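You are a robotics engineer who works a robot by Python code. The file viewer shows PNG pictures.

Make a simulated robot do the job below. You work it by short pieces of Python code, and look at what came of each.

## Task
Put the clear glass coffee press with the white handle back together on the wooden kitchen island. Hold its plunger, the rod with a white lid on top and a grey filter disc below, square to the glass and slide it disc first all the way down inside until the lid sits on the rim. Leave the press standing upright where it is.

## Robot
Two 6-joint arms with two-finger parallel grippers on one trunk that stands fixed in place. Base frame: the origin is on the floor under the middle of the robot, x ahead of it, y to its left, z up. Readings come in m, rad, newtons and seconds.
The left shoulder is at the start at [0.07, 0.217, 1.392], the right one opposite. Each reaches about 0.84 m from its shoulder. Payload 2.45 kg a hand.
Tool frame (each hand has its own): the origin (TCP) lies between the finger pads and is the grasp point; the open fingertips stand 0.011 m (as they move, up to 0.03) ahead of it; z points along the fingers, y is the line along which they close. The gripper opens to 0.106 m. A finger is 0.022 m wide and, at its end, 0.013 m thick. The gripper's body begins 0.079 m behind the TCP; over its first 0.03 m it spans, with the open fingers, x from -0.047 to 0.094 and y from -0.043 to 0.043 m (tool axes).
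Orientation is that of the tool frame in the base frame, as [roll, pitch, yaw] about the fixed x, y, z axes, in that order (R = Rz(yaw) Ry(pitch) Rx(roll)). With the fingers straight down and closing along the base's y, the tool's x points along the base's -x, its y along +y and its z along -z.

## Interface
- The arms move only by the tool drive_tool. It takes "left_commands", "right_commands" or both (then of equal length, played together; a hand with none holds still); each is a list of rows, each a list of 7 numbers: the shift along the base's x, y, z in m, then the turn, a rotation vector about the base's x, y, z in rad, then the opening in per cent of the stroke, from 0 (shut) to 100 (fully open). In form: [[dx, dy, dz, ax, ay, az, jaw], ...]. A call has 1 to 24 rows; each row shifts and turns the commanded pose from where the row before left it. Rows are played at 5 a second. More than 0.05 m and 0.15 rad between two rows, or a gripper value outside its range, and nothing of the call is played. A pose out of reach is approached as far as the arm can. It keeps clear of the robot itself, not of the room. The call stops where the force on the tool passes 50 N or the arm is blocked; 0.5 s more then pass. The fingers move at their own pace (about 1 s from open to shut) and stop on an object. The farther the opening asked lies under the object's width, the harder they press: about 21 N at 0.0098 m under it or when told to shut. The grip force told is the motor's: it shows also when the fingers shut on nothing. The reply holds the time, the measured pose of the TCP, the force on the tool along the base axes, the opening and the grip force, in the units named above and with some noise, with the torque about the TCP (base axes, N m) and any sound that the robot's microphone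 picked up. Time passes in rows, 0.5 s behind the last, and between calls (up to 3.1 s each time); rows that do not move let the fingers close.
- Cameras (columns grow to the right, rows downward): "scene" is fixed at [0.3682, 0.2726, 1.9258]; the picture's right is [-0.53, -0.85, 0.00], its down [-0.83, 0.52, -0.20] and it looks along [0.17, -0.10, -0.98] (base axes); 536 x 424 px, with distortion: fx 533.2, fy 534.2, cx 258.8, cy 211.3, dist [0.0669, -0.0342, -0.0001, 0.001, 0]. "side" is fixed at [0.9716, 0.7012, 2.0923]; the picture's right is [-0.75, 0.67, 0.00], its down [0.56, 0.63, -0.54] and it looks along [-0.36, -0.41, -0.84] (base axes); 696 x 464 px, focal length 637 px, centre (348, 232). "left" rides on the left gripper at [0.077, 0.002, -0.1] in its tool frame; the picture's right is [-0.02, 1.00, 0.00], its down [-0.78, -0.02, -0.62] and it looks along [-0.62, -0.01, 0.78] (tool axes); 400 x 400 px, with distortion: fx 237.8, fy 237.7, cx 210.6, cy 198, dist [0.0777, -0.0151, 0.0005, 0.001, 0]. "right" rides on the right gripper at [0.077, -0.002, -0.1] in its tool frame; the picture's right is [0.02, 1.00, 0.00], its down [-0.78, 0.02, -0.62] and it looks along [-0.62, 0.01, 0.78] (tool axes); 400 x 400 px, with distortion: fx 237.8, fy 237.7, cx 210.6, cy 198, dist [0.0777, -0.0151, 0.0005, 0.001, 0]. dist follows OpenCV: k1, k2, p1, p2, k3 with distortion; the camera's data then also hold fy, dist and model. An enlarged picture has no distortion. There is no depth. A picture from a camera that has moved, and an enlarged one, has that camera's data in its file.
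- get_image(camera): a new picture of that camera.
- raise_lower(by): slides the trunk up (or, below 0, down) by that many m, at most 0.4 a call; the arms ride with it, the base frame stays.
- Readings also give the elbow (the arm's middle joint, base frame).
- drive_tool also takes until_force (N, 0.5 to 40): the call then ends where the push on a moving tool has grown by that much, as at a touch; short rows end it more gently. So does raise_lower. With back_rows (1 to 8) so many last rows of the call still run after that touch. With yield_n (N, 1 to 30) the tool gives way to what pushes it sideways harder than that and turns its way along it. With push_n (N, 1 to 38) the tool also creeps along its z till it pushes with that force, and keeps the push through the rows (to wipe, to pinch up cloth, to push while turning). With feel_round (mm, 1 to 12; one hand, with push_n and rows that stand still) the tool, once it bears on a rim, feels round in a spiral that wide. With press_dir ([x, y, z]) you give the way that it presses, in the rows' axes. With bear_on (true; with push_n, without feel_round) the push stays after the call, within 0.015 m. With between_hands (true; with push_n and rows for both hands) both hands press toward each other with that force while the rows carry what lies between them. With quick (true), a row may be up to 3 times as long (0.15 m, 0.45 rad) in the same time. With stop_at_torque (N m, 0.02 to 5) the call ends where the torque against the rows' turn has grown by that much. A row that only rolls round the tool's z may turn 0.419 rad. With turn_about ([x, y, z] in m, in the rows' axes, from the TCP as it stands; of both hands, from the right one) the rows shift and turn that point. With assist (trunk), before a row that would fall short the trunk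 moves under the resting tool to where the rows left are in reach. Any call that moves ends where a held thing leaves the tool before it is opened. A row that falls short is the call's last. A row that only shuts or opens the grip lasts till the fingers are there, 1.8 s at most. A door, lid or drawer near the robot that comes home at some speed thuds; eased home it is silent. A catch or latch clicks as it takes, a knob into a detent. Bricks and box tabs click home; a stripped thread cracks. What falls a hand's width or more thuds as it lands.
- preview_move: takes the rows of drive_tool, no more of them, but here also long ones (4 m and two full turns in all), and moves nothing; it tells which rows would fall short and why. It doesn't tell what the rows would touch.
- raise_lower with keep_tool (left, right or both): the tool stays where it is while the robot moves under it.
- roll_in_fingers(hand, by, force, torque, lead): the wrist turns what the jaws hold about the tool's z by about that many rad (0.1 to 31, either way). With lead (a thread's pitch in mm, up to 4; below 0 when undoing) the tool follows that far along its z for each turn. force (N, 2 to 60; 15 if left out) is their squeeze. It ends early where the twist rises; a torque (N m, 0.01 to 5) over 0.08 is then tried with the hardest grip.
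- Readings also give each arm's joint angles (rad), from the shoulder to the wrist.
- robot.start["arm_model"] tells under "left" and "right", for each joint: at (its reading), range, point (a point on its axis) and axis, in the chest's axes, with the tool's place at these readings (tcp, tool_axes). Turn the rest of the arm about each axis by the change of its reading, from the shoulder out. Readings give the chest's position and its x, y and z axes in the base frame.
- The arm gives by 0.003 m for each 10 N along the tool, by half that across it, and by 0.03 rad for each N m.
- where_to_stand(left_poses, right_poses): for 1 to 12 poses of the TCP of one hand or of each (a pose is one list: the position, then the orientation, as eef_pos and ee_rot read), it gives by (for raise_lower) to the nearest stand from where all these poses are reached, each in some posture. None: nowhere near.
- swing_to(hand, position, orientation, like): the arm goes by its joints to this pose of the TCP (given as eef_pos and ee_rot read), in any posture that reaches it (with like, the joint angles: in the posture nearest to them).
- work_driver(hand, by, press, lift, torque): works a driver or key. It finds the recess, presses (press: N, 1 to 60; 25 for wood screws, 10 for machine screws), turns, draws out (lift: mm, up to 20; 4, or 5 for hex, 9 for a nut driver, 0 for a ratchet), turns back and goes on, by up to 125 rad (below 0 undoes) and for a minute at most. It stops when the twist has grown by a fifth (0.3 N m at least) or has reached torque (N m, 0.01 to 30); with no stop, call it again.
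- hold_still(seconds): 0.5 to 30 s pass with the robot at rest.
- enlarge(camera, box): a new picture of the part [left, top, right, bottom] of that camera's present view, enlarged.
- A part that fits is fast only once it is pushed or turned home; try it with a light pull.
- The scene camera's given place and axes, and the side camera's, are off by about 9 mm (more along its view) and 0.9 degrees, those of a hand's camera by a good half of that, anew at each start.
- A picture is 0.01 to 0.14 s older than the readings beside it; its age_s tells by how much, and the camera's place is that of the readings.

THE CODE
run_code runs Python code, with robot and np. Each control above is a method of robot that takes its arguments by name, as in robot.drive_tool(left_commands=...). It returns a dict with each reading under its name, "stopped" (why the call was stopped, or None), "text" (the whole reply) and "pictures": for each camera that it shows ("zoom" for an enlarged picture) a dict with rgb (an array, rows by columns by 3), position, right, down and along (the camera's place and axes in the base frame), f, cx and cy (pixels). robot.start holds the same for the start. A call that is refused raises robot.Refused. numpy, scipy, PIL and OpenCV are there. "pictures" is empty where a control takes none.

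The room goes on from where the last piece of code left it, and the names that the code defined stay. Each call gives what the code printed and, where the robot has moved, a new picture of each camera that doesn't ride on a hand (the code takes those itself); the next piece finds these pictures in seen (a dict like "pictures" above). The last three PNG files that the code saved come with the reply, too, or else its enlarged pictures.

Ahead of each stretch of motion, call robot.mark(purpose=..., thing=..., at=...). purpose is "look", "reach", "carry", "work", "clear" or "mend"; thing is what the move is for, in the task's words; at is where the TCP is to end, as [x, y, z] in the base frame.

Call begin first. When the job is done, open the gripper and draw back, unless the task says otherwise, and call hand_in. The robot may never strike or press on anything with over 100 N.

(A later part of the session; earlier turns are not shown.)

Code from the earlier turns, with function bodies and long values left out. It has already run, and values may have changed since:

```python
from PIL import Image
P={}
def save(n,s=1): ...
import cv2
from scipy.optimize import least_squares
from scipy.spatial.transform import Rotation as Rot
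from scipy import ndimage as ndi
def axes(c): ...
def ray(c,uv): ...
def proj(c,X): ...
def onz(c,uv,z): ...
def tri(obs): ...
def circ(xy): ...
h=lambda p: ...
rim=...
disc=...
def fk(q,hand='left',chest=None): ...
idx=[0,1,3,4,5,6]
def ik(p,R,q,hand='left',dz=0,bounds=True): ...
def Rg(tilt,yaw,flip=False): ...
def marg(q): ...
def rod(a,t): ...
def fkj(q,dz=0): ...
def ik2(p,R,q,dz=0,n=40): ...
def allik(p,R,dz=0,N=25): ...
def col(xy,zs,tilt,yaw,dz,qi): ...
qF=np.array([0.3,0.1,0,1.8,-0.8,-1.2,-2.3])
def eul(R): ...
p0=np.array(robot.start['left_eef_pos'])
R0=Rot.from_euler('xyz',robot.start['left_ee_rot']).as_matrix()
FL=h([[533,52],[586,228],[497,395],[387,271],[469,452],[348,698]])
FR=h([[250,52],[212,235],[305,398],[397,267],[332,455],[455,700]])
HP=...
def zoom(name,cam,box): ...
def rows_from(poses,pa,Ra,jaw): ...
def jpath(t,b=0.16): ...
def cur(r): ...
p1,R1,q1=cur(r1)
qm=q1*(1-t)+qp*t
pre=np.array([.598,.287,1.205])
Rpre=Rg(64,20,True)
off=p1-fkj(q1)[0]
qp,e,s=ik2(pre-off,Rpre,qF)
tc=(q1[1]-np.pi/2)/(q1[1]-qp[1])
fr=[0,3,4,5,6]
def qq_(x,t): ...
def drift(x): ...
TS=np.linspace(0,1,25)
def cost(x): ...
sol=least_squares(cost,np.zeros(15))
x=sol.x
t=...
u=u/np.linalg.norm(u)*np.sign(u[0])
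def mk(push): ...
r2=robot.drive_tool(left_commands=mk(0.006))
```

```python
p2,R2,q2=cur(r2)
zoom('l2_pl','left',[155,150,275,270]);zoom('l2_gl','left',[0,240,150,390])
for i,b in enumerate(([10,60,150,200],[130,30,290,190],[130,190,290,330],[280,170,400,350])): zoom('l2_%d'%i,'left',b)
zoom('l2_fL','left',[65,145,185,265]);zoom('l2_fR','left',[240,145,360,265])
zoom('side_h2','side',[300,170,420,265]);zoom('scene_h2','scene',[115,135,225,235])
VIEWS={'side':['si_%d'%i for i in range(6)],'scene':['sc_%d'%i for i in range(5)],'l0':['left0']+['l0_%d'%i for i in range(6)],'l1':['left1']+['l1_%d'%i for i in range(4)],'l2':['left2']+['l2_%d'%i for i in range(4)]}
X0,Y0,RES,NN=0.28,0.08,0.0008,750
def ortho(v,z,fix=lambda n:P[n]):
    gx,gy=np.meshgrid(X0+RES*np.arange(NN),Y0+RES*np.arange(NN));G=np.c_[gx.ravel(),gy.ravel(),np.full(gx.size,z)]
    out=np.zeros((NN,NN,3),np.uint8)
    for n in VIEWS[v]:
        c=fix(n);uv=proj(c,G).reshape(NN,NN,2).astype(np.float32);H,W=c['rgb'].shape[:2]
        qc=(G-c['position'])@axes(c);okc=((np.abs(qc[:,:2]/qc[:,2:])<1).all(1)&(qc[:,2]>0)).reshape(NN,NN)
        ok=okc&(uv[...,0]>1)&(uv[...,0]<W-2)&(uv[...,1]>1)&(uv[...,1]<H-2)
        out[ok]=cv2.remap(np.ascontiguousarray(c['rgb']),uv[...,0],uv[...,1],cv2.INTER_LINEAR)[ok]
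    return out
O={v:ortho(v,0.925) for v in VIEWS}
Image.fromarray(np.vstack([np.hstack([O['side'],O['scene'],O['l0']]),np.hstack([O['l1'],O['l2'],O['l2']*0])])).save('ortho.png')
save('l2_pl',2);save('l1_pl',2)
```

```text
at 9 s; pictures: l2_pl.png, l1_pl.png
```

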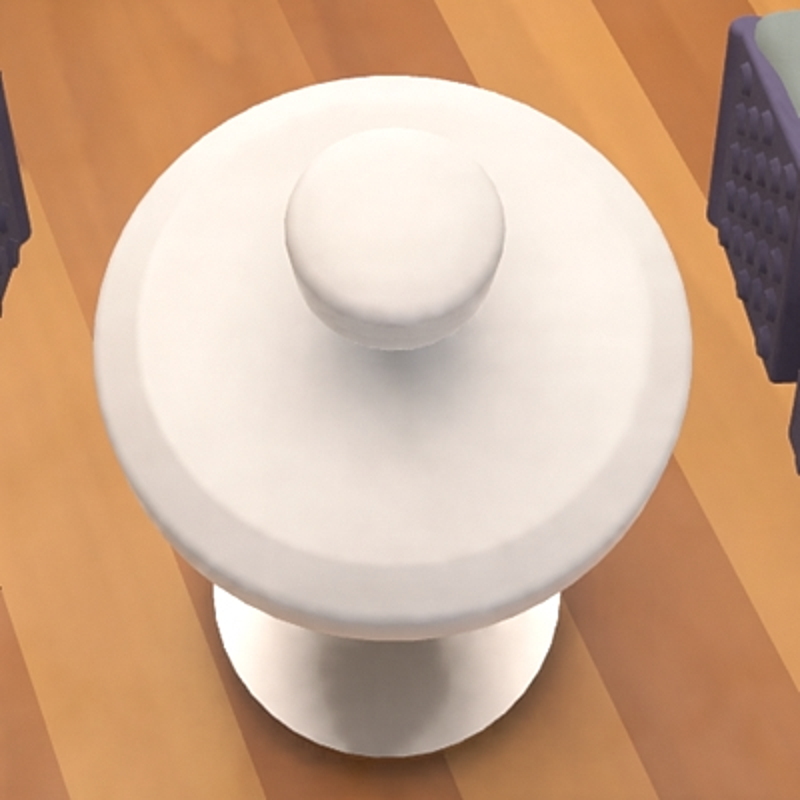

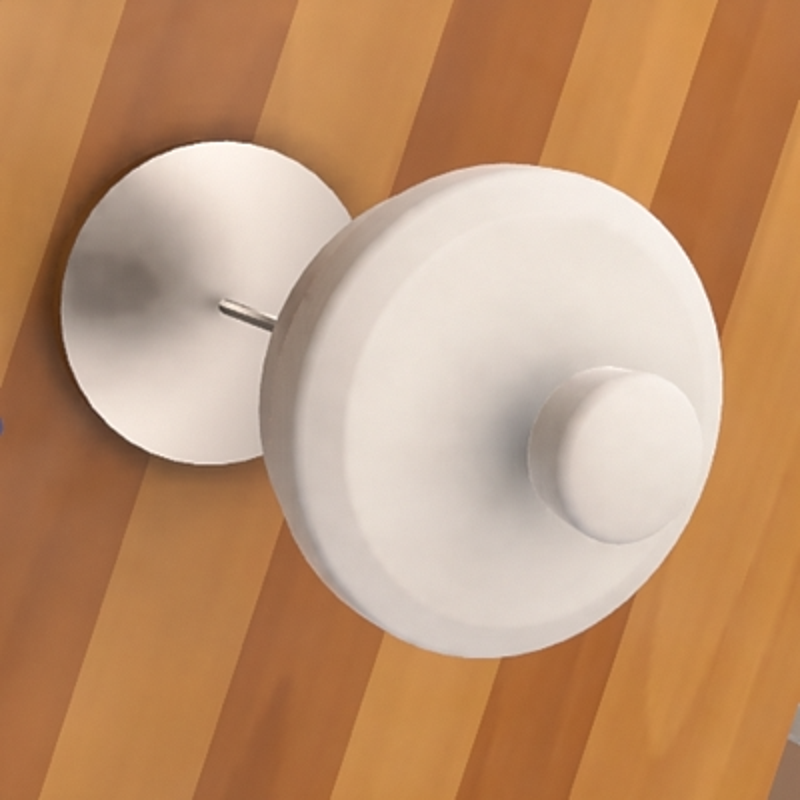

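View /workdir/runs/start0/ortho.png

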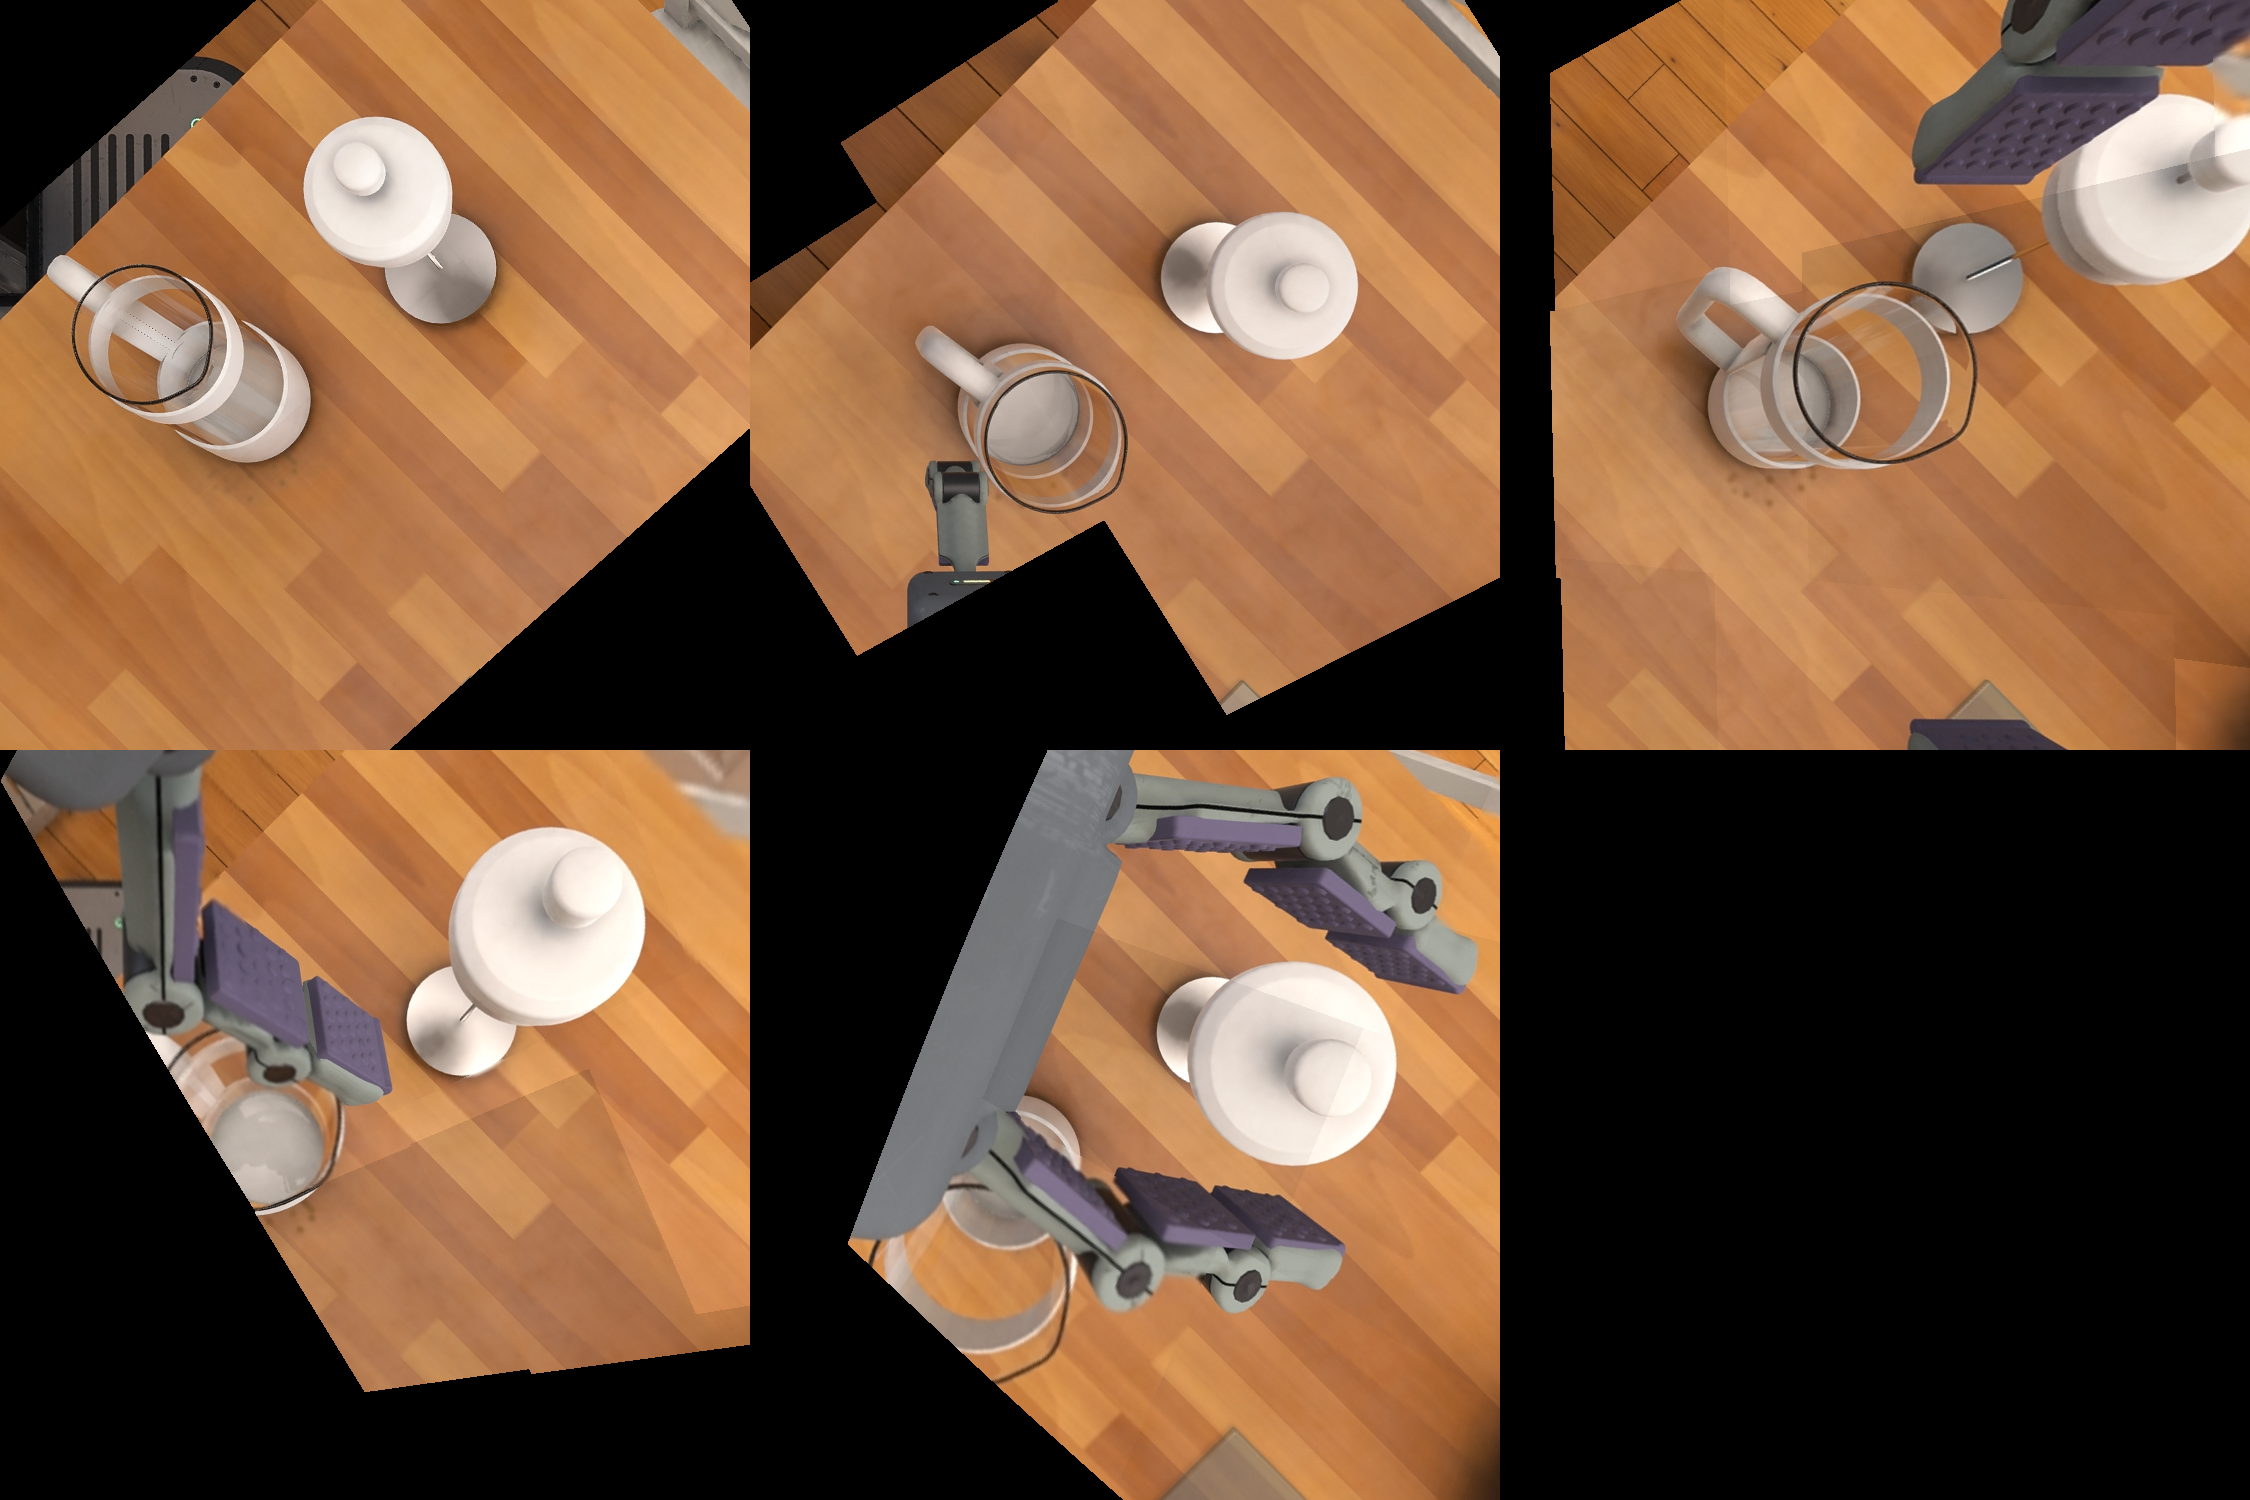

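```python
save('l2_gl',2);save('l1_gl',2);save('side_h2',2)
```

```text
at 9 s; pictures: l2_gl.png, l1_gl.png, side_h2.png
```

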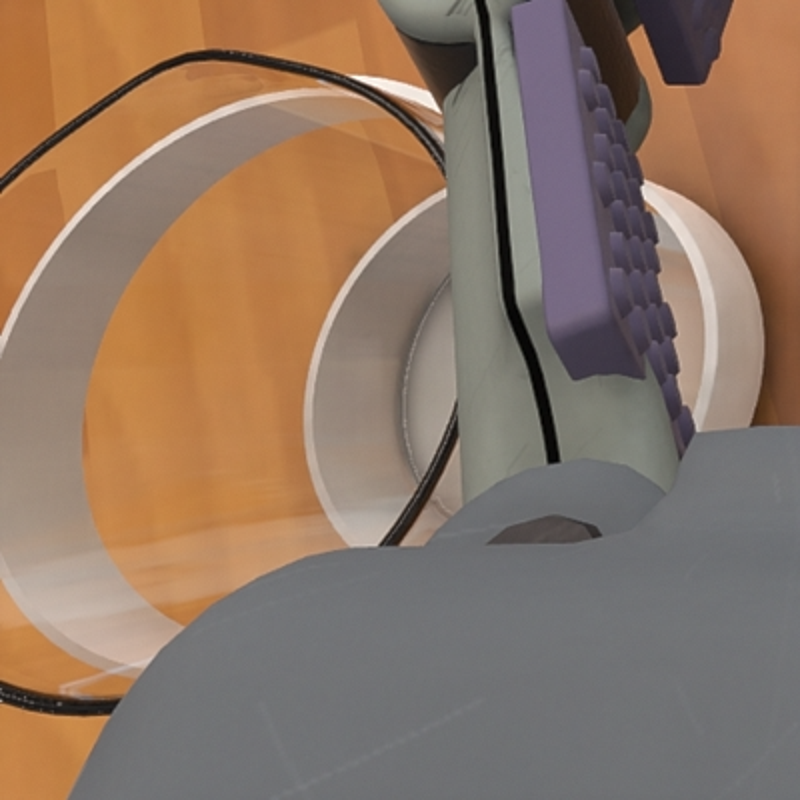

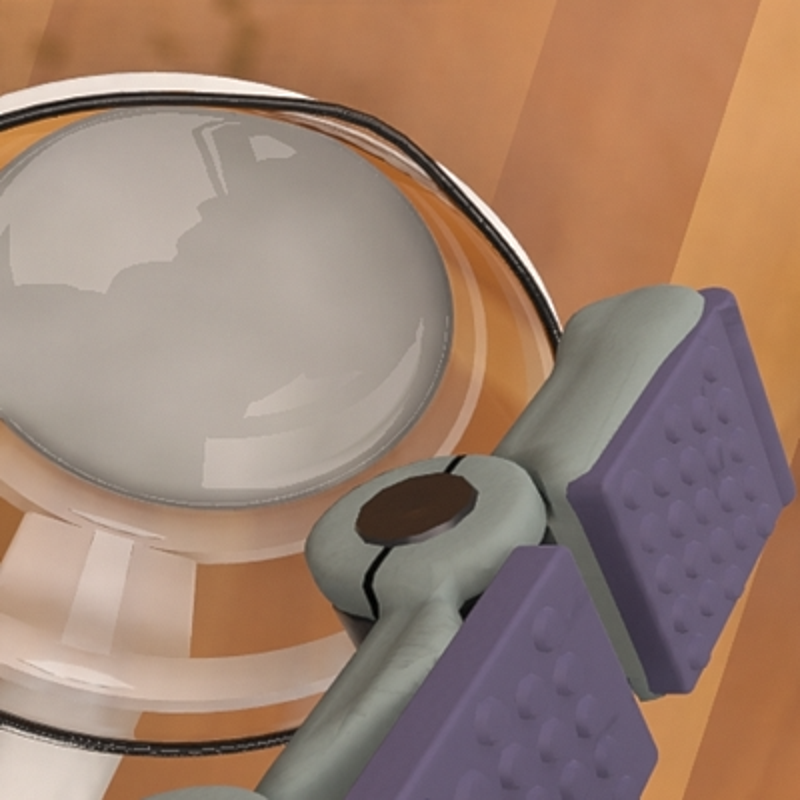

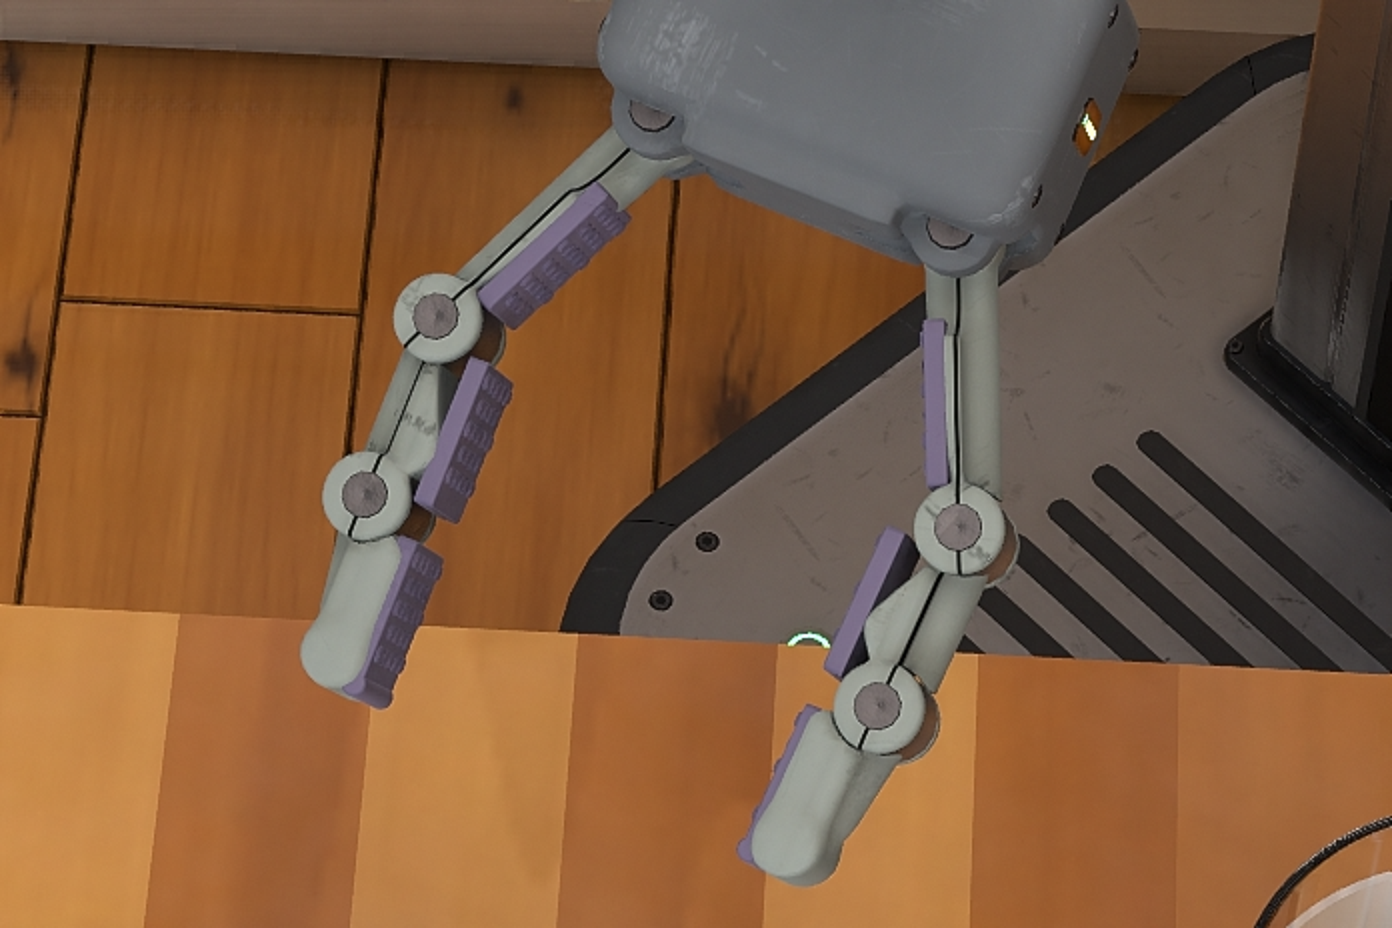

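```python
def grp(n):
    if n.startswith('si'):return 'side'
    if n.startswith('sc'):return 'scene'
    if n in('left0','left_pl','left_gl','fL','fR') or n.startswith('l0'):return 'l0'
    return 'l'+[ch for ch in n if ch.isdigit()][0]
POSE={'l0':(p0,R0),'l1':(p1,R1),'l2':(p2,R2)}
for v,n in(('l0','left0'),('l1','left1'),('l2','left2')): print(POSE[v][1].T@(P[n]['position']-POSE[v][0]),Rot.from_matrix(POSE[v][1].T@axes(P[n])).as_rotvec())
def refine_edge(n,pts,nrm,kind,w=5):
    im=P[n]['rgb'].astype(float);s=np.arange(-w,w+.01,.25)
    ch=im.sum(2) if kind=='dark' else (im[...,2]/(im[...,0]+1))
    out=[]
    for p,d in zip(pts,nrm):
        v=ndi.map_coordinates(ch,[p[1]+s*d[1],p[0]+s*d[0]],order=1,mode='nearest')
        if kind=='dark':
            v=ndi.gaussian_filter1d(v,1);i=ndi.gaussian_filter1d(v,5).argmin();lo=v[max(0,i-4):i+5].mean()
            a=i
            while a>0 and v[a]<(lo+v[:4].mean())/2:a-=1
            b=i
            while b<len(s)-1 and v[b]<(lo+v[-4:].mean())/2:b+=1
            t=(s[a]+s[b])/2
        else:
            g=-ndi.gaussian_filter1d(v,3,order=1);t=s[g.argmax()]
        out.append(p+t*d)
    return np.array(out)
rim['l1_gl']=h([[5,122],[60,107],[120,100],[555,345],[10,720],[90,743],[190,749],[285,739]])
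rim['l2_gl']=h([[440,160],[452,430],[425,490],[395,535],[8,692],[55,705],[108,706]])
disc['l1_pl']=h([[345,210],[290,157],[220,141],[140,165],[85,225],[62,310],[85,395],[140,450],[205,465],[255,459]])
disc['l2_pl']=h([[214,600],[225,660],[280,725],[388,757],[490,727],[545,665],[560,602]])
def snap(D,z,kind):
    out={}
    for n,pts in D.items():
        c,r,_=circ(onz(P[n],pts,z)[:,:2]);W=onz(P[n],pts,z);W2=W.copy();W2[:,:2]+=(W[:,:2]-c)*.01
        T=W.copy();T[:,:2]+=(W[:,:2]-c)[:,::-1]*[-.01,.01];t=proj(P[n],T)-pts;nr=t[:,::-1]*[1,-1];nr/=np.linalg.norm(nr,axis=1)[:,None]
        nr*=np.sign(((proj(P[n],W2)-pts)*nr).sum(1))[:,None]
        out[n]=refine_edge(n,np.array(pts,float),nr,kind,7 if kind=='dark' else 2.5)
    return out
rimS=snap(rim,1.1,'dark');discS=snap(disc,.93,'edge')
TP={'A':{'side':(500,486),'scene':(524,497),'l0':(519,498),'l1':(519,488)},'B':{'side':(535,380),'scene':(560,390),'l0':(561,387),'l1':(555,381)},
'C':{'side':(660,413),'scene':(684,424),'l0':(675,420),'l1':(668,416),'l2':(680,429)}}
PAR={'side':np.zeros(6),'scene':np.zeros(6),'mount':np.zeros(6),'l0':np.zeros(6),'l1':np.zeros(6),'l2':np.zeros(6),'zt':np.array([.925]),
'disc':np.array([.645,.303,.935,.044]),'rim':np.array([.49,.405,1.105,.046]),'pinO':np.array([.013,.062,-.015,.014,.062,-.045]),'pinM':np.array([.043,-.005,.043,-.035])}
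def fixc(n,par=None,c=None,g=None):
    par=par or PAR;c=dict(c or P[n]);g=g or grp(n);A=axes(c);p=np.array(c['position'])
    if g[0]=='l':
        p=p+A@par['mount'][3:];A=A@cv2.Rodrigues(par['mount'][:3])[0]
    if g in par:
        p=p+par[g][3:];A=cv2.Rodrigues(par[g][:3])[0]@A
    c.update(position=p,right=A[:,0],down=A[:,1],along=A[:,2]);return c
REF={v:VIEWS[v][0] for v in VIEWS};REF['l0']='left_pl';REF['l1']='l1_pl';REF['l2']='l2_pl'
def opx(v,uv,z,fix): return proj(fix(REF[v]),np.c_[np.atleast_2d(uv)*RES+[X0,Y0],np.full(len(np.atleast_2d(uv)),z)])
M=[]
for k,d in TP.items():
    for v in d:
        if v!='side': M.append(('side',opx('side',d['side'],.925,P.get),v,opx(v,d[v],.925,P.get),np.eye(2)[None]/.003))
PINS=[('side_h0','l0','O',h([[314,317],[866,753],[341,206],[919,655]]),-1),('side_h1','l1','O',np.array([[184,329],[488,354.5],[224,230],[531,265]]),1),
('left0','l0','O',h([[133,402],[708,390],[39,518]]),1),('side_h2','l2','M',h([[364,494],[877,706],[436,316],[958,526]]),1),('left2','l2','M',h([[236,365],[600,356],[183,454],[654,444]]),1)]
def pinpts(par,kind,sx):
    o=par['pinO'];a=o.copy()
    if kind=='M':a[[1,2,4,5]]=par['pinM']
    return np.array([[sx*a[0],-a[1],a[2]],[sx*a[0],a[1],a[2]],[sx*a[3],-a[4],a[5]],[sx*a[3],a[4],a[5]]])
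def toolpose(v,par):
    p,R=POSE[v];cp=P[REF[v]]['position'];D=cv2.Rodrigues(par[v][:3])[0];return cp+par[v][3:]+D@(p-cp),D@R
for i,(n,v,kind,uv,sx) in enumerate(PINS):
    e=proj(P[n],POSE[v][0]+pinpts(PAR,kind,sx)@POSE[v][1].T)
    if len(uv)==4 and np.abs(e-uv).sum()>np.abs(e[[1,0,3,2]]-uv).sum(): PINS[i]=(n,v,kind,uv[[1,0,3,2]],sx)
def resid(par,rep=False):
    r={};C={}
    def F(n):
        if n not in C:C[n]=fixc(n,par)
        return C[n]
    r['prior']=np.r_[par['side']/np.repeat([.012,.009],3),par['scene']/np.repeat([.012,.009],3),par['mount']/np.repeat([.007,.004],3),np.concatenate([par[v]/np.repeat([.002,.0007],3) for v in POSE])]
    for nm,D in(('rim',rimS),('disc',discS)):
        for n,pts in D.items(): r[nm+n]=(np.linalg.norm(onz(F(n),pts,par[nm][2])[:,:2]-par[nm][:2],axis=1)-par[nm][3])/.0003
    r['tab']=np.concatenate([np.einsum('nij,nj->ni',W,(onz(F(REF[a]),ua,par['zt'][0])-onz(F(REF[b]),ub,par['zt'][0]))[:,:2]).ravel() for a,ua,b,ub,W in M])
    for n,v,kind,uv,sx in PINS:
        p,R=toolpose(v,par);X=(p+pinpts(par,kind,sx)@R.T)[:len(uv)];c=F(n)
        r['pin'+n]=((proj(c,X)-uv)*np.linalg.norm(X-c['position'],axis=1)[:,None]/c['f']).ravel()/.0007
    if rep: print({k:round(float(np.sqrt(np.mean(v**2))),2) for k,v in r.items()})
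    return np.concatenate(list(r.values()))
def solve():
    global PAR
    ks=list(PAR);sp=np.cumsum([len(PAR[k]) for k in ks])[:-1];un=lambda x:dict(zip(ks,np.split(x,sp)))
    s=least_squares(lambda x:resid(un(x)),np.concatenate([PAR[k] for k in ks]),loss='soft_l1',x_scale=.001,max_nfev=60);PAR=un(s.x)
    sd=un(np.sqrt(np.diag(np.linalg.pinv(s.jac.T@s.jac))));resid(PAR,True)
    for k in ks:print(k,PAR[k],'+-',sd[k])
solve()
```

```text
[ 0.0786  0.0022 -0.1003] [-0.5211 -0.5329  1.5273]
[ 0.0751  0.0015 -0.0995] [-0.5204 -0.5323  1.527 ]
[ 0.0772  0.0019 -0.1009] [-0.5211 -0.5308  1.5271]
{'prior': 0.69, 'rimside_gl': 0.48, 'rimleft_gl': 0.82, 'rimscene_gl': 0.61, 'riml1_gl': 0.58, 'riml2_gl': 0.31, 'discside_pl': 0.28, 'discleft_pl': 0.25, 'discscene_pl': 0.18, 'discl1_pl': 0.25, 'discl2_pl': 0.42, 'tab': 0.9, 'pinside_h0': 0.33, 'pinside_h1': 0.47, 'pinleft0': 0.65, 'pinside_h2': 0.18, 'pinleft2': 0.23}
side [ 0.0003 -0.0061  0.0043 -0.0047  0.0012 -0.0119] +- [0.0023 0.0031 0.0031 0.004  0.0032 0.0042]
scene [ 0.0014 -0.0053  0.0078 -0.0085 -0.0017 -0.0085] +- [0.0054 0.0044 0.0062 0.0041 0.0038 0.0039]
mount [ 0.0034 -0.0046  0.0054  0.0011  0.0021 -0.0071] +- [0.0019 0.0018 0.0031 0.0004 0.0009 0.0014]
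l0 [-0.      0.0005 -0.0001  0.0001 -0.0001 -0.0003] +- [0.0018 0.0019 0.0018 0.0007 0.0006 0.0007]
l1 [ 0.0022 -0.0002 -0.0005  0.      0.0008  0.0012] +- [0.0024 0.0016 0.0018 0.0006 0.0008 0.0009]
l2 [-0.0022  0.0004  0.0002 -0.     -0.0005 -0.0003] +- [0.0029 0.0017 0.0017 0.0006 0.0008 0.0007]
zt [0.9361] +- [0.0032]
disc [0.6436 0.3031 0.9371 0.0435] +- [0.0015 0.001  0.0029 0.0002]
rim [0.4902 0.4042 1.1004 0.0458] +- [0.0009 0.0008 0.0019 0.0002]
pinO [ 0.0117  0.0658 -0.0193  0.0116  0.0665 -0.0513] +- [0.0006 0.0005 0.0017 0.0006 0.0005 0.0016]
pinM [ 0.0464 -0.0059  0.0473 -0.0379] +- [0.0004 0.0017 0.0005 0.0016]
at 9 s; pictures: none, as the robot has not moved
```

```python
def ortho1(n,z):
    gx,gy=np.meshgrid(X0+RES*np.arange(NN),Y0+RES*np.arange(NN));G=np.c_[gx.ravel(),gy.ravel(),np.full(gx.size,z)]
    c=fixc(n);uv=proj(c,G).reshape(NN,NN,2).astype(np.float32);H,W=c['rgb'].shape[:2]
    ok=(uv[...,0]>2)&(uv[...,0]<W-3)&(uv[...,1]>2)&(uv[...,1]<H-3)
    im=cv2.remap(np.ascontiguousarray(c['rgb']),uv[...,0],uv[...,1],cv2.INTER_LINEAR).astype(float)+1
    ok&=(im[...,2]/im[...,0]<.6)&(im[...,0]>120)&((gx-X0)/RES+(gy-Y0)/RES>365)
    g=np.log(im[...,1]);w=ndi.binary_erosion(ok,iterations=4).astype(float)
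    f=lambda s:ndi.gaussian_filter(g*w,s)/(ndi.gaussian_filter(w,s)+1e-6)
    return f(1.5)-f(5),ndi.binary_erosion(ok,iterations=12)
def dense():
    z=PAR['zt'][0];OO={n:ortho1(n,z) for v in VIEWS for n in VIEWS[v] if not n.startswith('left')};M=[];vs=list(VIEWS);hw=16
    for i,a in enumerate(vs):
      for b in vs[i+1:]:
        UA=[];UB=[];WW=[]
        for cy in range(25,NN-25,28):
          for cx in range(25,NN-25,28):
            sl=np.s_[cy-hw:cy+hw+1,cx-hw:cx+hw+1]
            na=[n for n in VIEWS[a] if n in OO and OO[n][1][sl].all()];nb=[n for n in VIEWS[b] if n in OO and OO[n][1][sl].all()]
            if not na or not nb:continue
            A=OO[na[0]][0][sl];B=OO[nb[0]][0];gy,gx=np.gradient(A);J=np.c_[gx.ravel(),gy.ravel()];Hs=J.T@J;ev,V=np.linalg.eigh(Hs)
            if A.std()<.006:continue
            d=np.zeros(2);yy,xx=np.mgrid[sl]
            for _ in range(8):
                Bp=ndi.map_coordinates(B,[yy+d[1],xx+d[0]],order=1);Bp=(Bp-Bp.mean())*A.std()/Bp.std()
                d-=np.linalg.solve(Hs+.02*ev[1]*np.eye(2),J.T@(Bp-A+A.mean()).ravel()+.02*ev[1]*d*0.3)
            if np.corrcoef(A.ravel(),Bp.ravel())[0,1]<.92 or np.abs(d).max()>5:continue
            w=np.array([np.sqrt(max(0,ev[0]/ev[1]-.06)),1])/.0008
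            UA.append([cx,cy]);UB.append([cx,cy]+d);WW.append(np.diag(w)@V.T)
        if UA:M.append((a,opx(a,UA,z,fixc),b,opx(b,UB,z,fixc),np.array(WW)))
    print([(m_[0],m_[2],len(m_[1])) for m_ in M]);return M
for _ in range(2):
    M=dense();solve()
```

```text
[('side', 'scene', 87), ('side', 'l0', 24), ('side', 'l1', 38), ('side', 'l2', 15), ('scene', 'l0', 65), ('scene', 'l1', 94), ('scene', 'l2', 34), ('l0', 'l1', 64), ('l0', 'l2', 38), ('l1', 'l2', 25)]
{'prior': 0.74, 'rimside_gl': 0.5, 'rimleft_gl': 0.81, 'rimscene_gl': 0.62, 'riml1_gl': 0.5, 'riml2_gl': 0.37, 'discside_pl': 0.33, 'discleft_pl': 0.29, 'discscene_pl': 0.15, 'discl1_pl': 0.31, 'discl2_pl': 0.5, 'tab': 0.12, 'pinside_h0': 0.38, 'pinside_h1': 0.56, 'pinleft0': 0.82, 'pinside_h2': 0.19, 'pinleft2': 0.22}
side [ 0.0004 -0.0064  0.0057 -0.0053  0.0019 -0.0114] +- [0.0017 0.0021 0.0024 0.0029 0.0027 0.0036]
scene [ 0.0043 -0.0076  0.0048 -0.0108 -0.0035 -0.0091] +- [0.0018 0.0015 0.0023 0.0015 0.0015 0.0028]
mount [ 0.0041 -0.0039  0.0058  0.001   0.0025 -0.0074] +- [0.0014 0.0015 0.0022 0.0003 0.0008 0.0012]
l0 [-0.0004  0.0005  0.0007  0.0001 -0.0002 -0.0003] +- [0.0015 0.0018 0.0014 0.0007 0.0007 0.0007]
l1 [ 0.0014  0.0002 -0.0001  0.      0.0013  0.0012] +- [0.0016 0.0015 0.0013 0.0005 0.0007 0.0007]
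l2 [-0.0008  0.0005 -0.0012 -0.     -0.0006 -0.0003] +- [0.0018 0.0016 0.0015 0.0006 0.0009 0.0007]
zt [0.9289] +- [0.0023]
disc [0.6437 0.3033 0.9371 0.0436] +- [0.0013 0.0009 0.0022 0.0002]
rim [0.4901 0.4044 1.1006 0.0458] +- [0.0008 0.0007 0.0016 0.0002]
pinO [ 0.0115  0.0659 -0.0195  0.0113  0.0666 -0.0516] +- [0.0005 0.0005 0.0015 0.0005 0.0005 0.0014]
pinM [ 0.0465 -0.0059  0.0474 -0.038 ] +- [0.0004 0.0015 0.0004 0.0014]
[('side', 'scene', 142), ('side', 'l0', 97), ('side', 'l1', 81), ('side', 'l2', 21), ('scene', 'l0', 64), ('scene', 'l1', 95), ('scene', 'l2', 31), ('l0', 'l1', 64), ('l0', 'l2', 45), ('l1', 'l2', 22)]
{'prior': 0.75, 'rimside_gl': 0.51, 'rimleft_gl': 0.81, 'rimscene_gl': 0.62, 'riml1_gl': 0.5, 'riml2_gl': 0.34, 'discside_pl': 0.32, 'discleft_pl': 0.3, 'discscene_pl': 0.15, 'discl1_pl': 0.33, 'discl2_pl': 0.48, 'tab': 0.11, 'pinside_h0': 0.4, 'pinside_h1': 0.57, 'pinleft0': 0.86, 'pinside_h2': 0.2, 'pinleft2': 0.21}
side [ 0.0002 -0.0055  0.0055 -0.0047  0.0019 -0.0119] +- [0.0014 0.0017 0.0023 0.0027 0.0025 0.0035]
scene [ 0.0045 -0.0073  0.0047 -0.0107 -0.0036 -0.0091] +- [0.0015 0.0012 0.0022 0.0014 0.0013 0.0028]
mount [ 0.004  -0.0042  0.0058  0.0011  0.0025 -0.0076] +- [0.0014 0.0014 0.0021 0.0003 0.0008 0.0011]
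l0 [-0.0002  0.0008  0.0008  0.0001 -0.0002 -0.0003] +- [0.0014 0.0016 0.0014 0.0007 0.0007 0.0007]
l1 [ 0.0012  0.0003 -0.0001  0.      0.0014  0.0012] +- [0.0015 0.0014 0.0013 0.0005 0.0007 0.0007]
l2 [-0.0006  0.0007 -0.0013 -0.     -0.0006 -0.0003] +- [0.0016 0.0016 0.0015 0.0006 0.0008 0.0007]
zt [0.9292] +- [0.0022]
disc [0.6434 0.3034 0.9374 0.0435] +- [0.0012 0.0009 0.0022 0.0002]
rim [0.49   0.4044 1.1008 0.0458] +- [0.0008 0.0007 0.0016 0.0002]
pinO [ 0.0115  0.0659 -0.0196  0.0113  0.0666 -0.0517] +- [0.0004 0.0005 0.0014 0.0005 0.0005 0.0014]
pinM [ 0.0466 -0.006   0.0474 -0.0381] +- [0.0004 0.0014 0.0004 0.0013]
at 9 s; pictures: none, as the robot has not moved
```

```python
from PIL import ImageDraw
SIL={'left_pl':h([[208,668],[222,705],[285,730],[335,715],[357,680],[359,645],[340,610],[295,595],[250,601],[222,630], [340,342],[260,352],[450,385],[525,470],[539,555],[500,640],[400,696],[300,371],[118,560]]),
'l1_pl':h([[528,455],[545,400],[612,366],[680,395],[704,455],[680,520],[620,544],[555,515], [260,400],[285,530],[350,215],[505,163],[660,225],[722,385],[660,560],[485,658]]),
'l2_pl':h([[285,228],[505,228],[395,127],[395,350],[310,312],[480,312], [94,350],[692,350],[395,75],[390,641]]),
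'side_pl':np.array([[291,108],[381,108],[336,64],[337,157],[300,140],[373,140], [200,160],[474,160],[337,33],[340,298]]),
'scene_pl':h([[347,292],[548,300],[445,198],[455,395],[205,360],[784,350],[500,77],[490,642]])}
im=Image.new('RGB',(1100,1300),'white');d=ImageDraw.Draw(im);S=16000
for z in np.arange(1.065,1.146,.005): d.line([(0,(1.145-z)*S),(1100,(1.145-z)*S)],fill='#ddd');d.text((1040,(1.145-z)*S),'%.3f'%z,fill='black')
for r in np.arange(0,.066,.005): d.line([(r*S,0),(r*S,1300)],fill='#ddd');d.text((r*S+2,2),'%.3f'%r,fill='black')
for (n,pts),colr in zip(SIL.items(),('red','green','blue','black','orange')):
    zs=np.linspace(1.06,1.15,120);W=np.array([onz(fixc(n),pts,z)[:,:2] for z in zs]);rr=np.linalg.norm(W-PAR['disc'][:2],axis=2)
    for k in range(len(pts)): d.line(list(zip(rr[:,k]*S,(1.145-zs)*S)),fill=colr)
im.save('prof.png')
print('rod at lid',[(round(z,3),onz(fixc('left_pl'),h([315,580]),z)[0,:2]) for z in np.arange(1.095,1.115,.004)])
print('rod foot',tri([(fixc('side_pl'),[343.5,331]),(fixc('left_pl'),h([449,187])),(fixc('l1_pl'),h([225,306]))]))
p,R=toolpose('l0',PAR)
for c,F,y in((fixc('fL'),FL,-.0535),(fixc('fR'),FR,.0535)):
    ct=R.T@(c['position']-p);d=ray(c,F)@R;print(ct+d*((y-ct[1])/d[:,1])[:,None])
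```

```text
rod at lid [(np.float64(1.095), array([0.6465, 0.3022])), (np.float64(1.099), array([0.6424, 0.3041])), (np.float64(1.103), array([0.6383, 0.306 ])), (np.float64(1.107), array([0.6341, 0.308 ])), (np.float64(1.111), array([0.63  , 0.3099])), (np.float64(1.115), array([0.6259, 0.3119]))]
rod foot (array([0.6436, 0.3034, 0.9377]), [np.float64(0.0002612186880680552), np.float64(2.3755337424498744e-05), np.float64(0.00028344338834845764)])
[[ 0.0105 -0.0535  0.0113]
 [-0.0116 -0.0535  0.0106]
 [-0.0094 -0.0535 -0.0171]
 [ 0.0121 -0.0535 -0.0245]
 [-0.0091 -0.0535 -0.0244]
 [-0.0082 -0.0535 -0.0495]]
[[ 0.0109  0.0535  0.0108]
 [-0.0108  0.0535  0.0094]
 [-0.0078  0.0535 -0.0185]
 [ 0.0129  0.0535 -0.0253]
 [-0.0078  0.0535 -0.0255]
 [-0.0069  0.0535 -0.0502]]
at 9 s; pictures: prof.png
```

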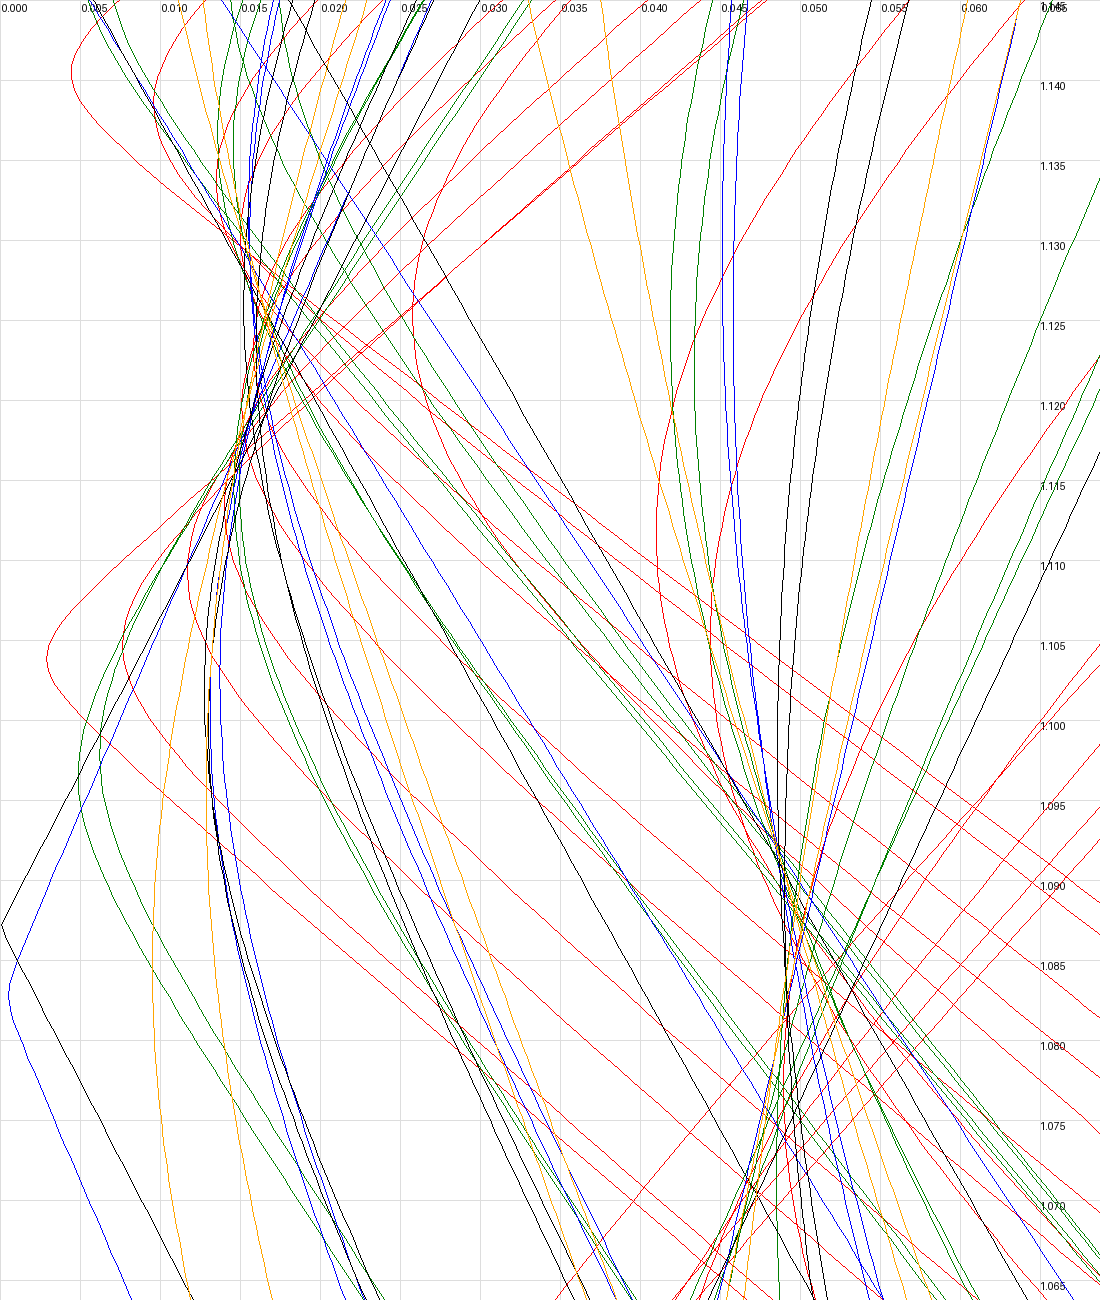

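```python
from scipy.spatial.transform import Slerp
K=np.array([.6434,.3034,1.1225]);RG=Rg(70,22,True);G=K-0.014*RG[:,2];print(G)
def line(pa,Ra,pb,Rb,n,ease=True):
    t=np.linspace(0,1,n+1)[1:]
    if ease:t=(1-np.cos(np.pi*t))/2*.6+.4*t
    S=Slerp([0,1],Rot.from_matrix([Ra,Rb]));return [(pa+(pb-pa)*a,S(min(a,1)).as_matrix()) for a in t]
tgt=G-0.010*RG[:,2]+[0,0,0.010]
rows=rows_from(line(p2,R2,tgt,RG,7),p2,R2,np.linspace(62,52,7))
pv=robot.preview_move(left_commands=rows+[[*(G-tgt),0,0,0,52]])['text'];print(pv)
if 'every row' in pv:
    robot.mark(purpose='reach',thing='plunger',at=G.tolist())
    r3=robot.drive_tool(left_commands=rows);print(r3['text']);p3,R3,q3=cur(r3)
    print(p3-tgt,Rot.from_matrix(R3@RG.T).as_rotvec())
    P['left3']=robot.get_image(camera='left')['pictures']['left'];save('left3',2)
```

```text
[0.6312 0.2985 1.1273]
every row is in reach
clock: 10.9
left_eef_pos: [0.6231, 0.2953, 1.1399]
left_ee_rot: [3.141, -1.224, 0.386]
left_force: [-0.1, -0.1, 0.0]
left_moment: [-0.03, -0.01, 0.0]
left_finger_gap: 0.054
left_grip_force: 0.1
left_joint angles: [0.096, 0.007, 0.0, 1.934, -0.469, -0.887, -2.686]
left_elbow: [0.1271, 0.2162, 1.1014]
right_eef_pos: [0.6418, -0.2169, 1.0257]
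right_ee_rot: [-3.139, -0.001, -3.141]
right_force: [-0.7, -0.4, 0.8]
right_moment: [-0.02, 0.0, -0.01]
right_finger_gap: 0.1061
right_grip_force: 0.1
right_joint angles: [0.86, 0.0, 0.0, 0.878, -0.002, -1.737, 0.0]
right_elbow: [0.3153, -0.2166, 1.2213]
left joints allow a turn about the tool's z of: [0.175, -5.585]
trunk travel left (down, up): [-0.864, 0.076]
chest position: [0.0052, -0.0008, 1.3918]
chest axes: [[1.0, 0.0, -0.0034], [0.0, 1.0, 0.0], [0.0034, 0.0, 1.0]]
[ 0.0006  0.0003 -0.0008] [ 0.0007 -0.0022  0.0015]
at 11 s; pictures: scene, side, left3.png
```

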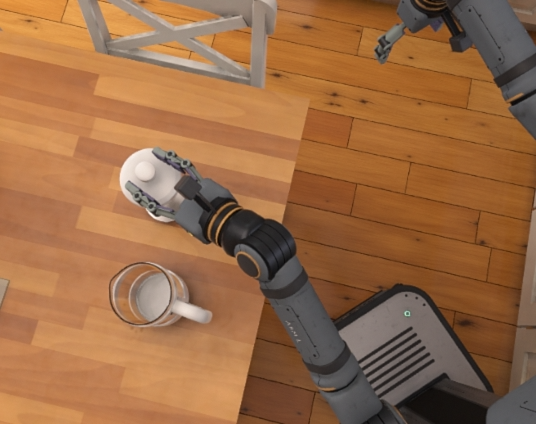

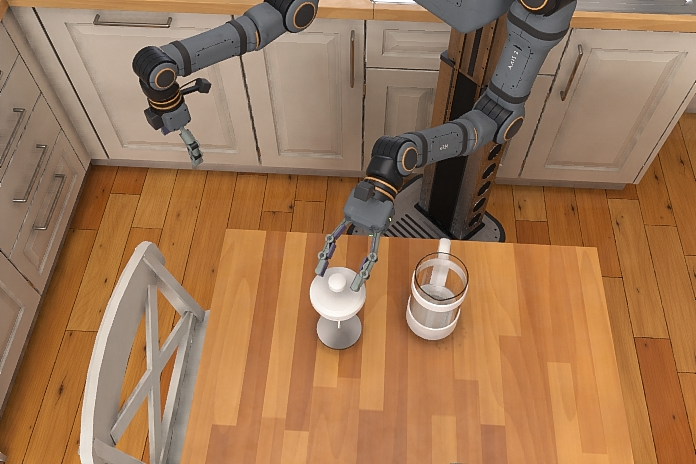

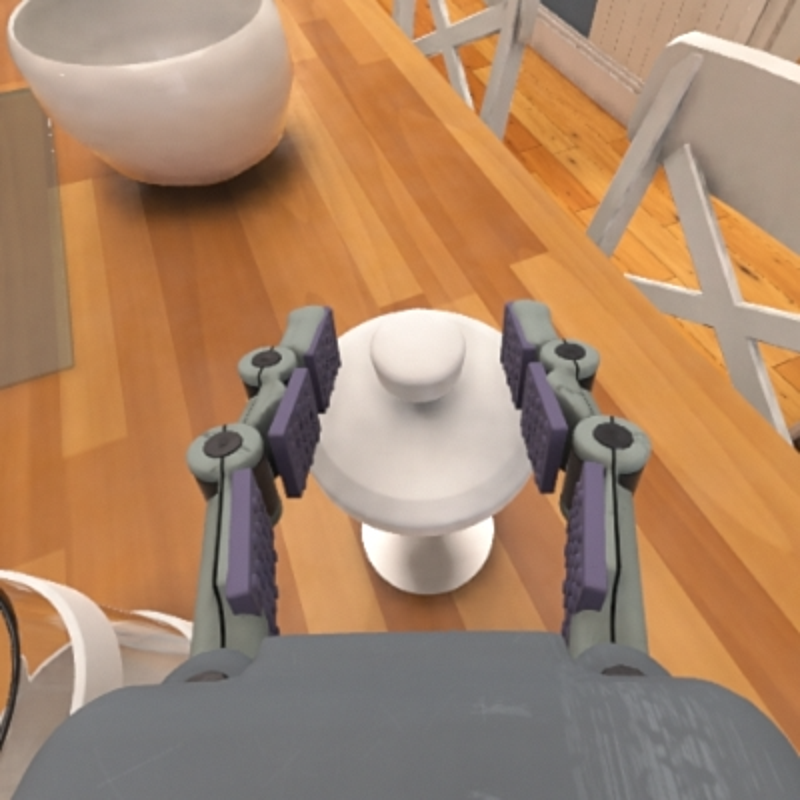

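```python
c=fixc('left3');print(proj(c,[[.6434,.3034,1.129],[.6434,.3034,.9374]])*2+.5)
Gt=G-0.0004*RG[:,1]
rows=rows_from(line(p3,R3,Gt,RG,3),p3,R3,[48,44,40])+[[0,0,0,0,0,0,j] for j in (33,27,0)]+[[0,0,0,0,0,0,0]]*2
r4=robot.drive_tool(left_commands=rows);print(r4['text']);p4,R4,q4=cur(r4);print(p4-Gt)
P['left4']=robot.get_image(camera='left')['pictures']['left'];save('left4',2)
zoom('side_4','side',[280,260,400,355]);save('side_4')
```

```text
[[422.1785 343.2765]
 [429.9179 522.7518]]
clock: 13.5
left_eef_pos: [0.6305, 0.2985, 1.1269]
left_ee_rot: [-3.138, -1.222, 0.384]
left_force: [0.3, 0.4, -0.3]
left_mean force: [0.24, 0.45, 0.15]
left_moment: [0.01, -0.02, 0.02]
left_finger_gap: 0.0309
left_grip_force: 19.9
left_joint angles: [0.106, 0.021, 0.0, 1.881, -0.476, -0.855, -2.658]
left_elbow: [0.1333, 0.2235, 1.0985]
right_eef_pos: [0.6418, -0.2168, 1.0257]
right_ee_rot: [-3.139, -0.001, -3.141]
right_force: [-0.2, 0.1, 0.0]
right_mean force: [-0.07, 0.31, -0.02]
right_moment: [-0.01, 0.0, 0.01]
right_finger_gap: 0.1061
right_grip_force: 0.1
right_joint angles: [0.86, 0.0, 0.0, 0.878, -0.002, -1.737, 0.0]
right_elbow: [0.3153, -0.2166, 1.2213]
left joints allow a turn about the tool's z of: [0.349, -5.585]
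trunk travel left (down, up): [-0.864, 0.076]
chest position: [0.0052, -0.0006, 1.3918]
chest axes: [[1.0, 0.0, -0.0034], [0.0, 1.0, -0.0002], [0.0034, 0.0002, 1.0]]
[-0.0006 -0.0003 -0.0004]
at 14 s; pictures: scene, side, left4.png, side_4.png
```

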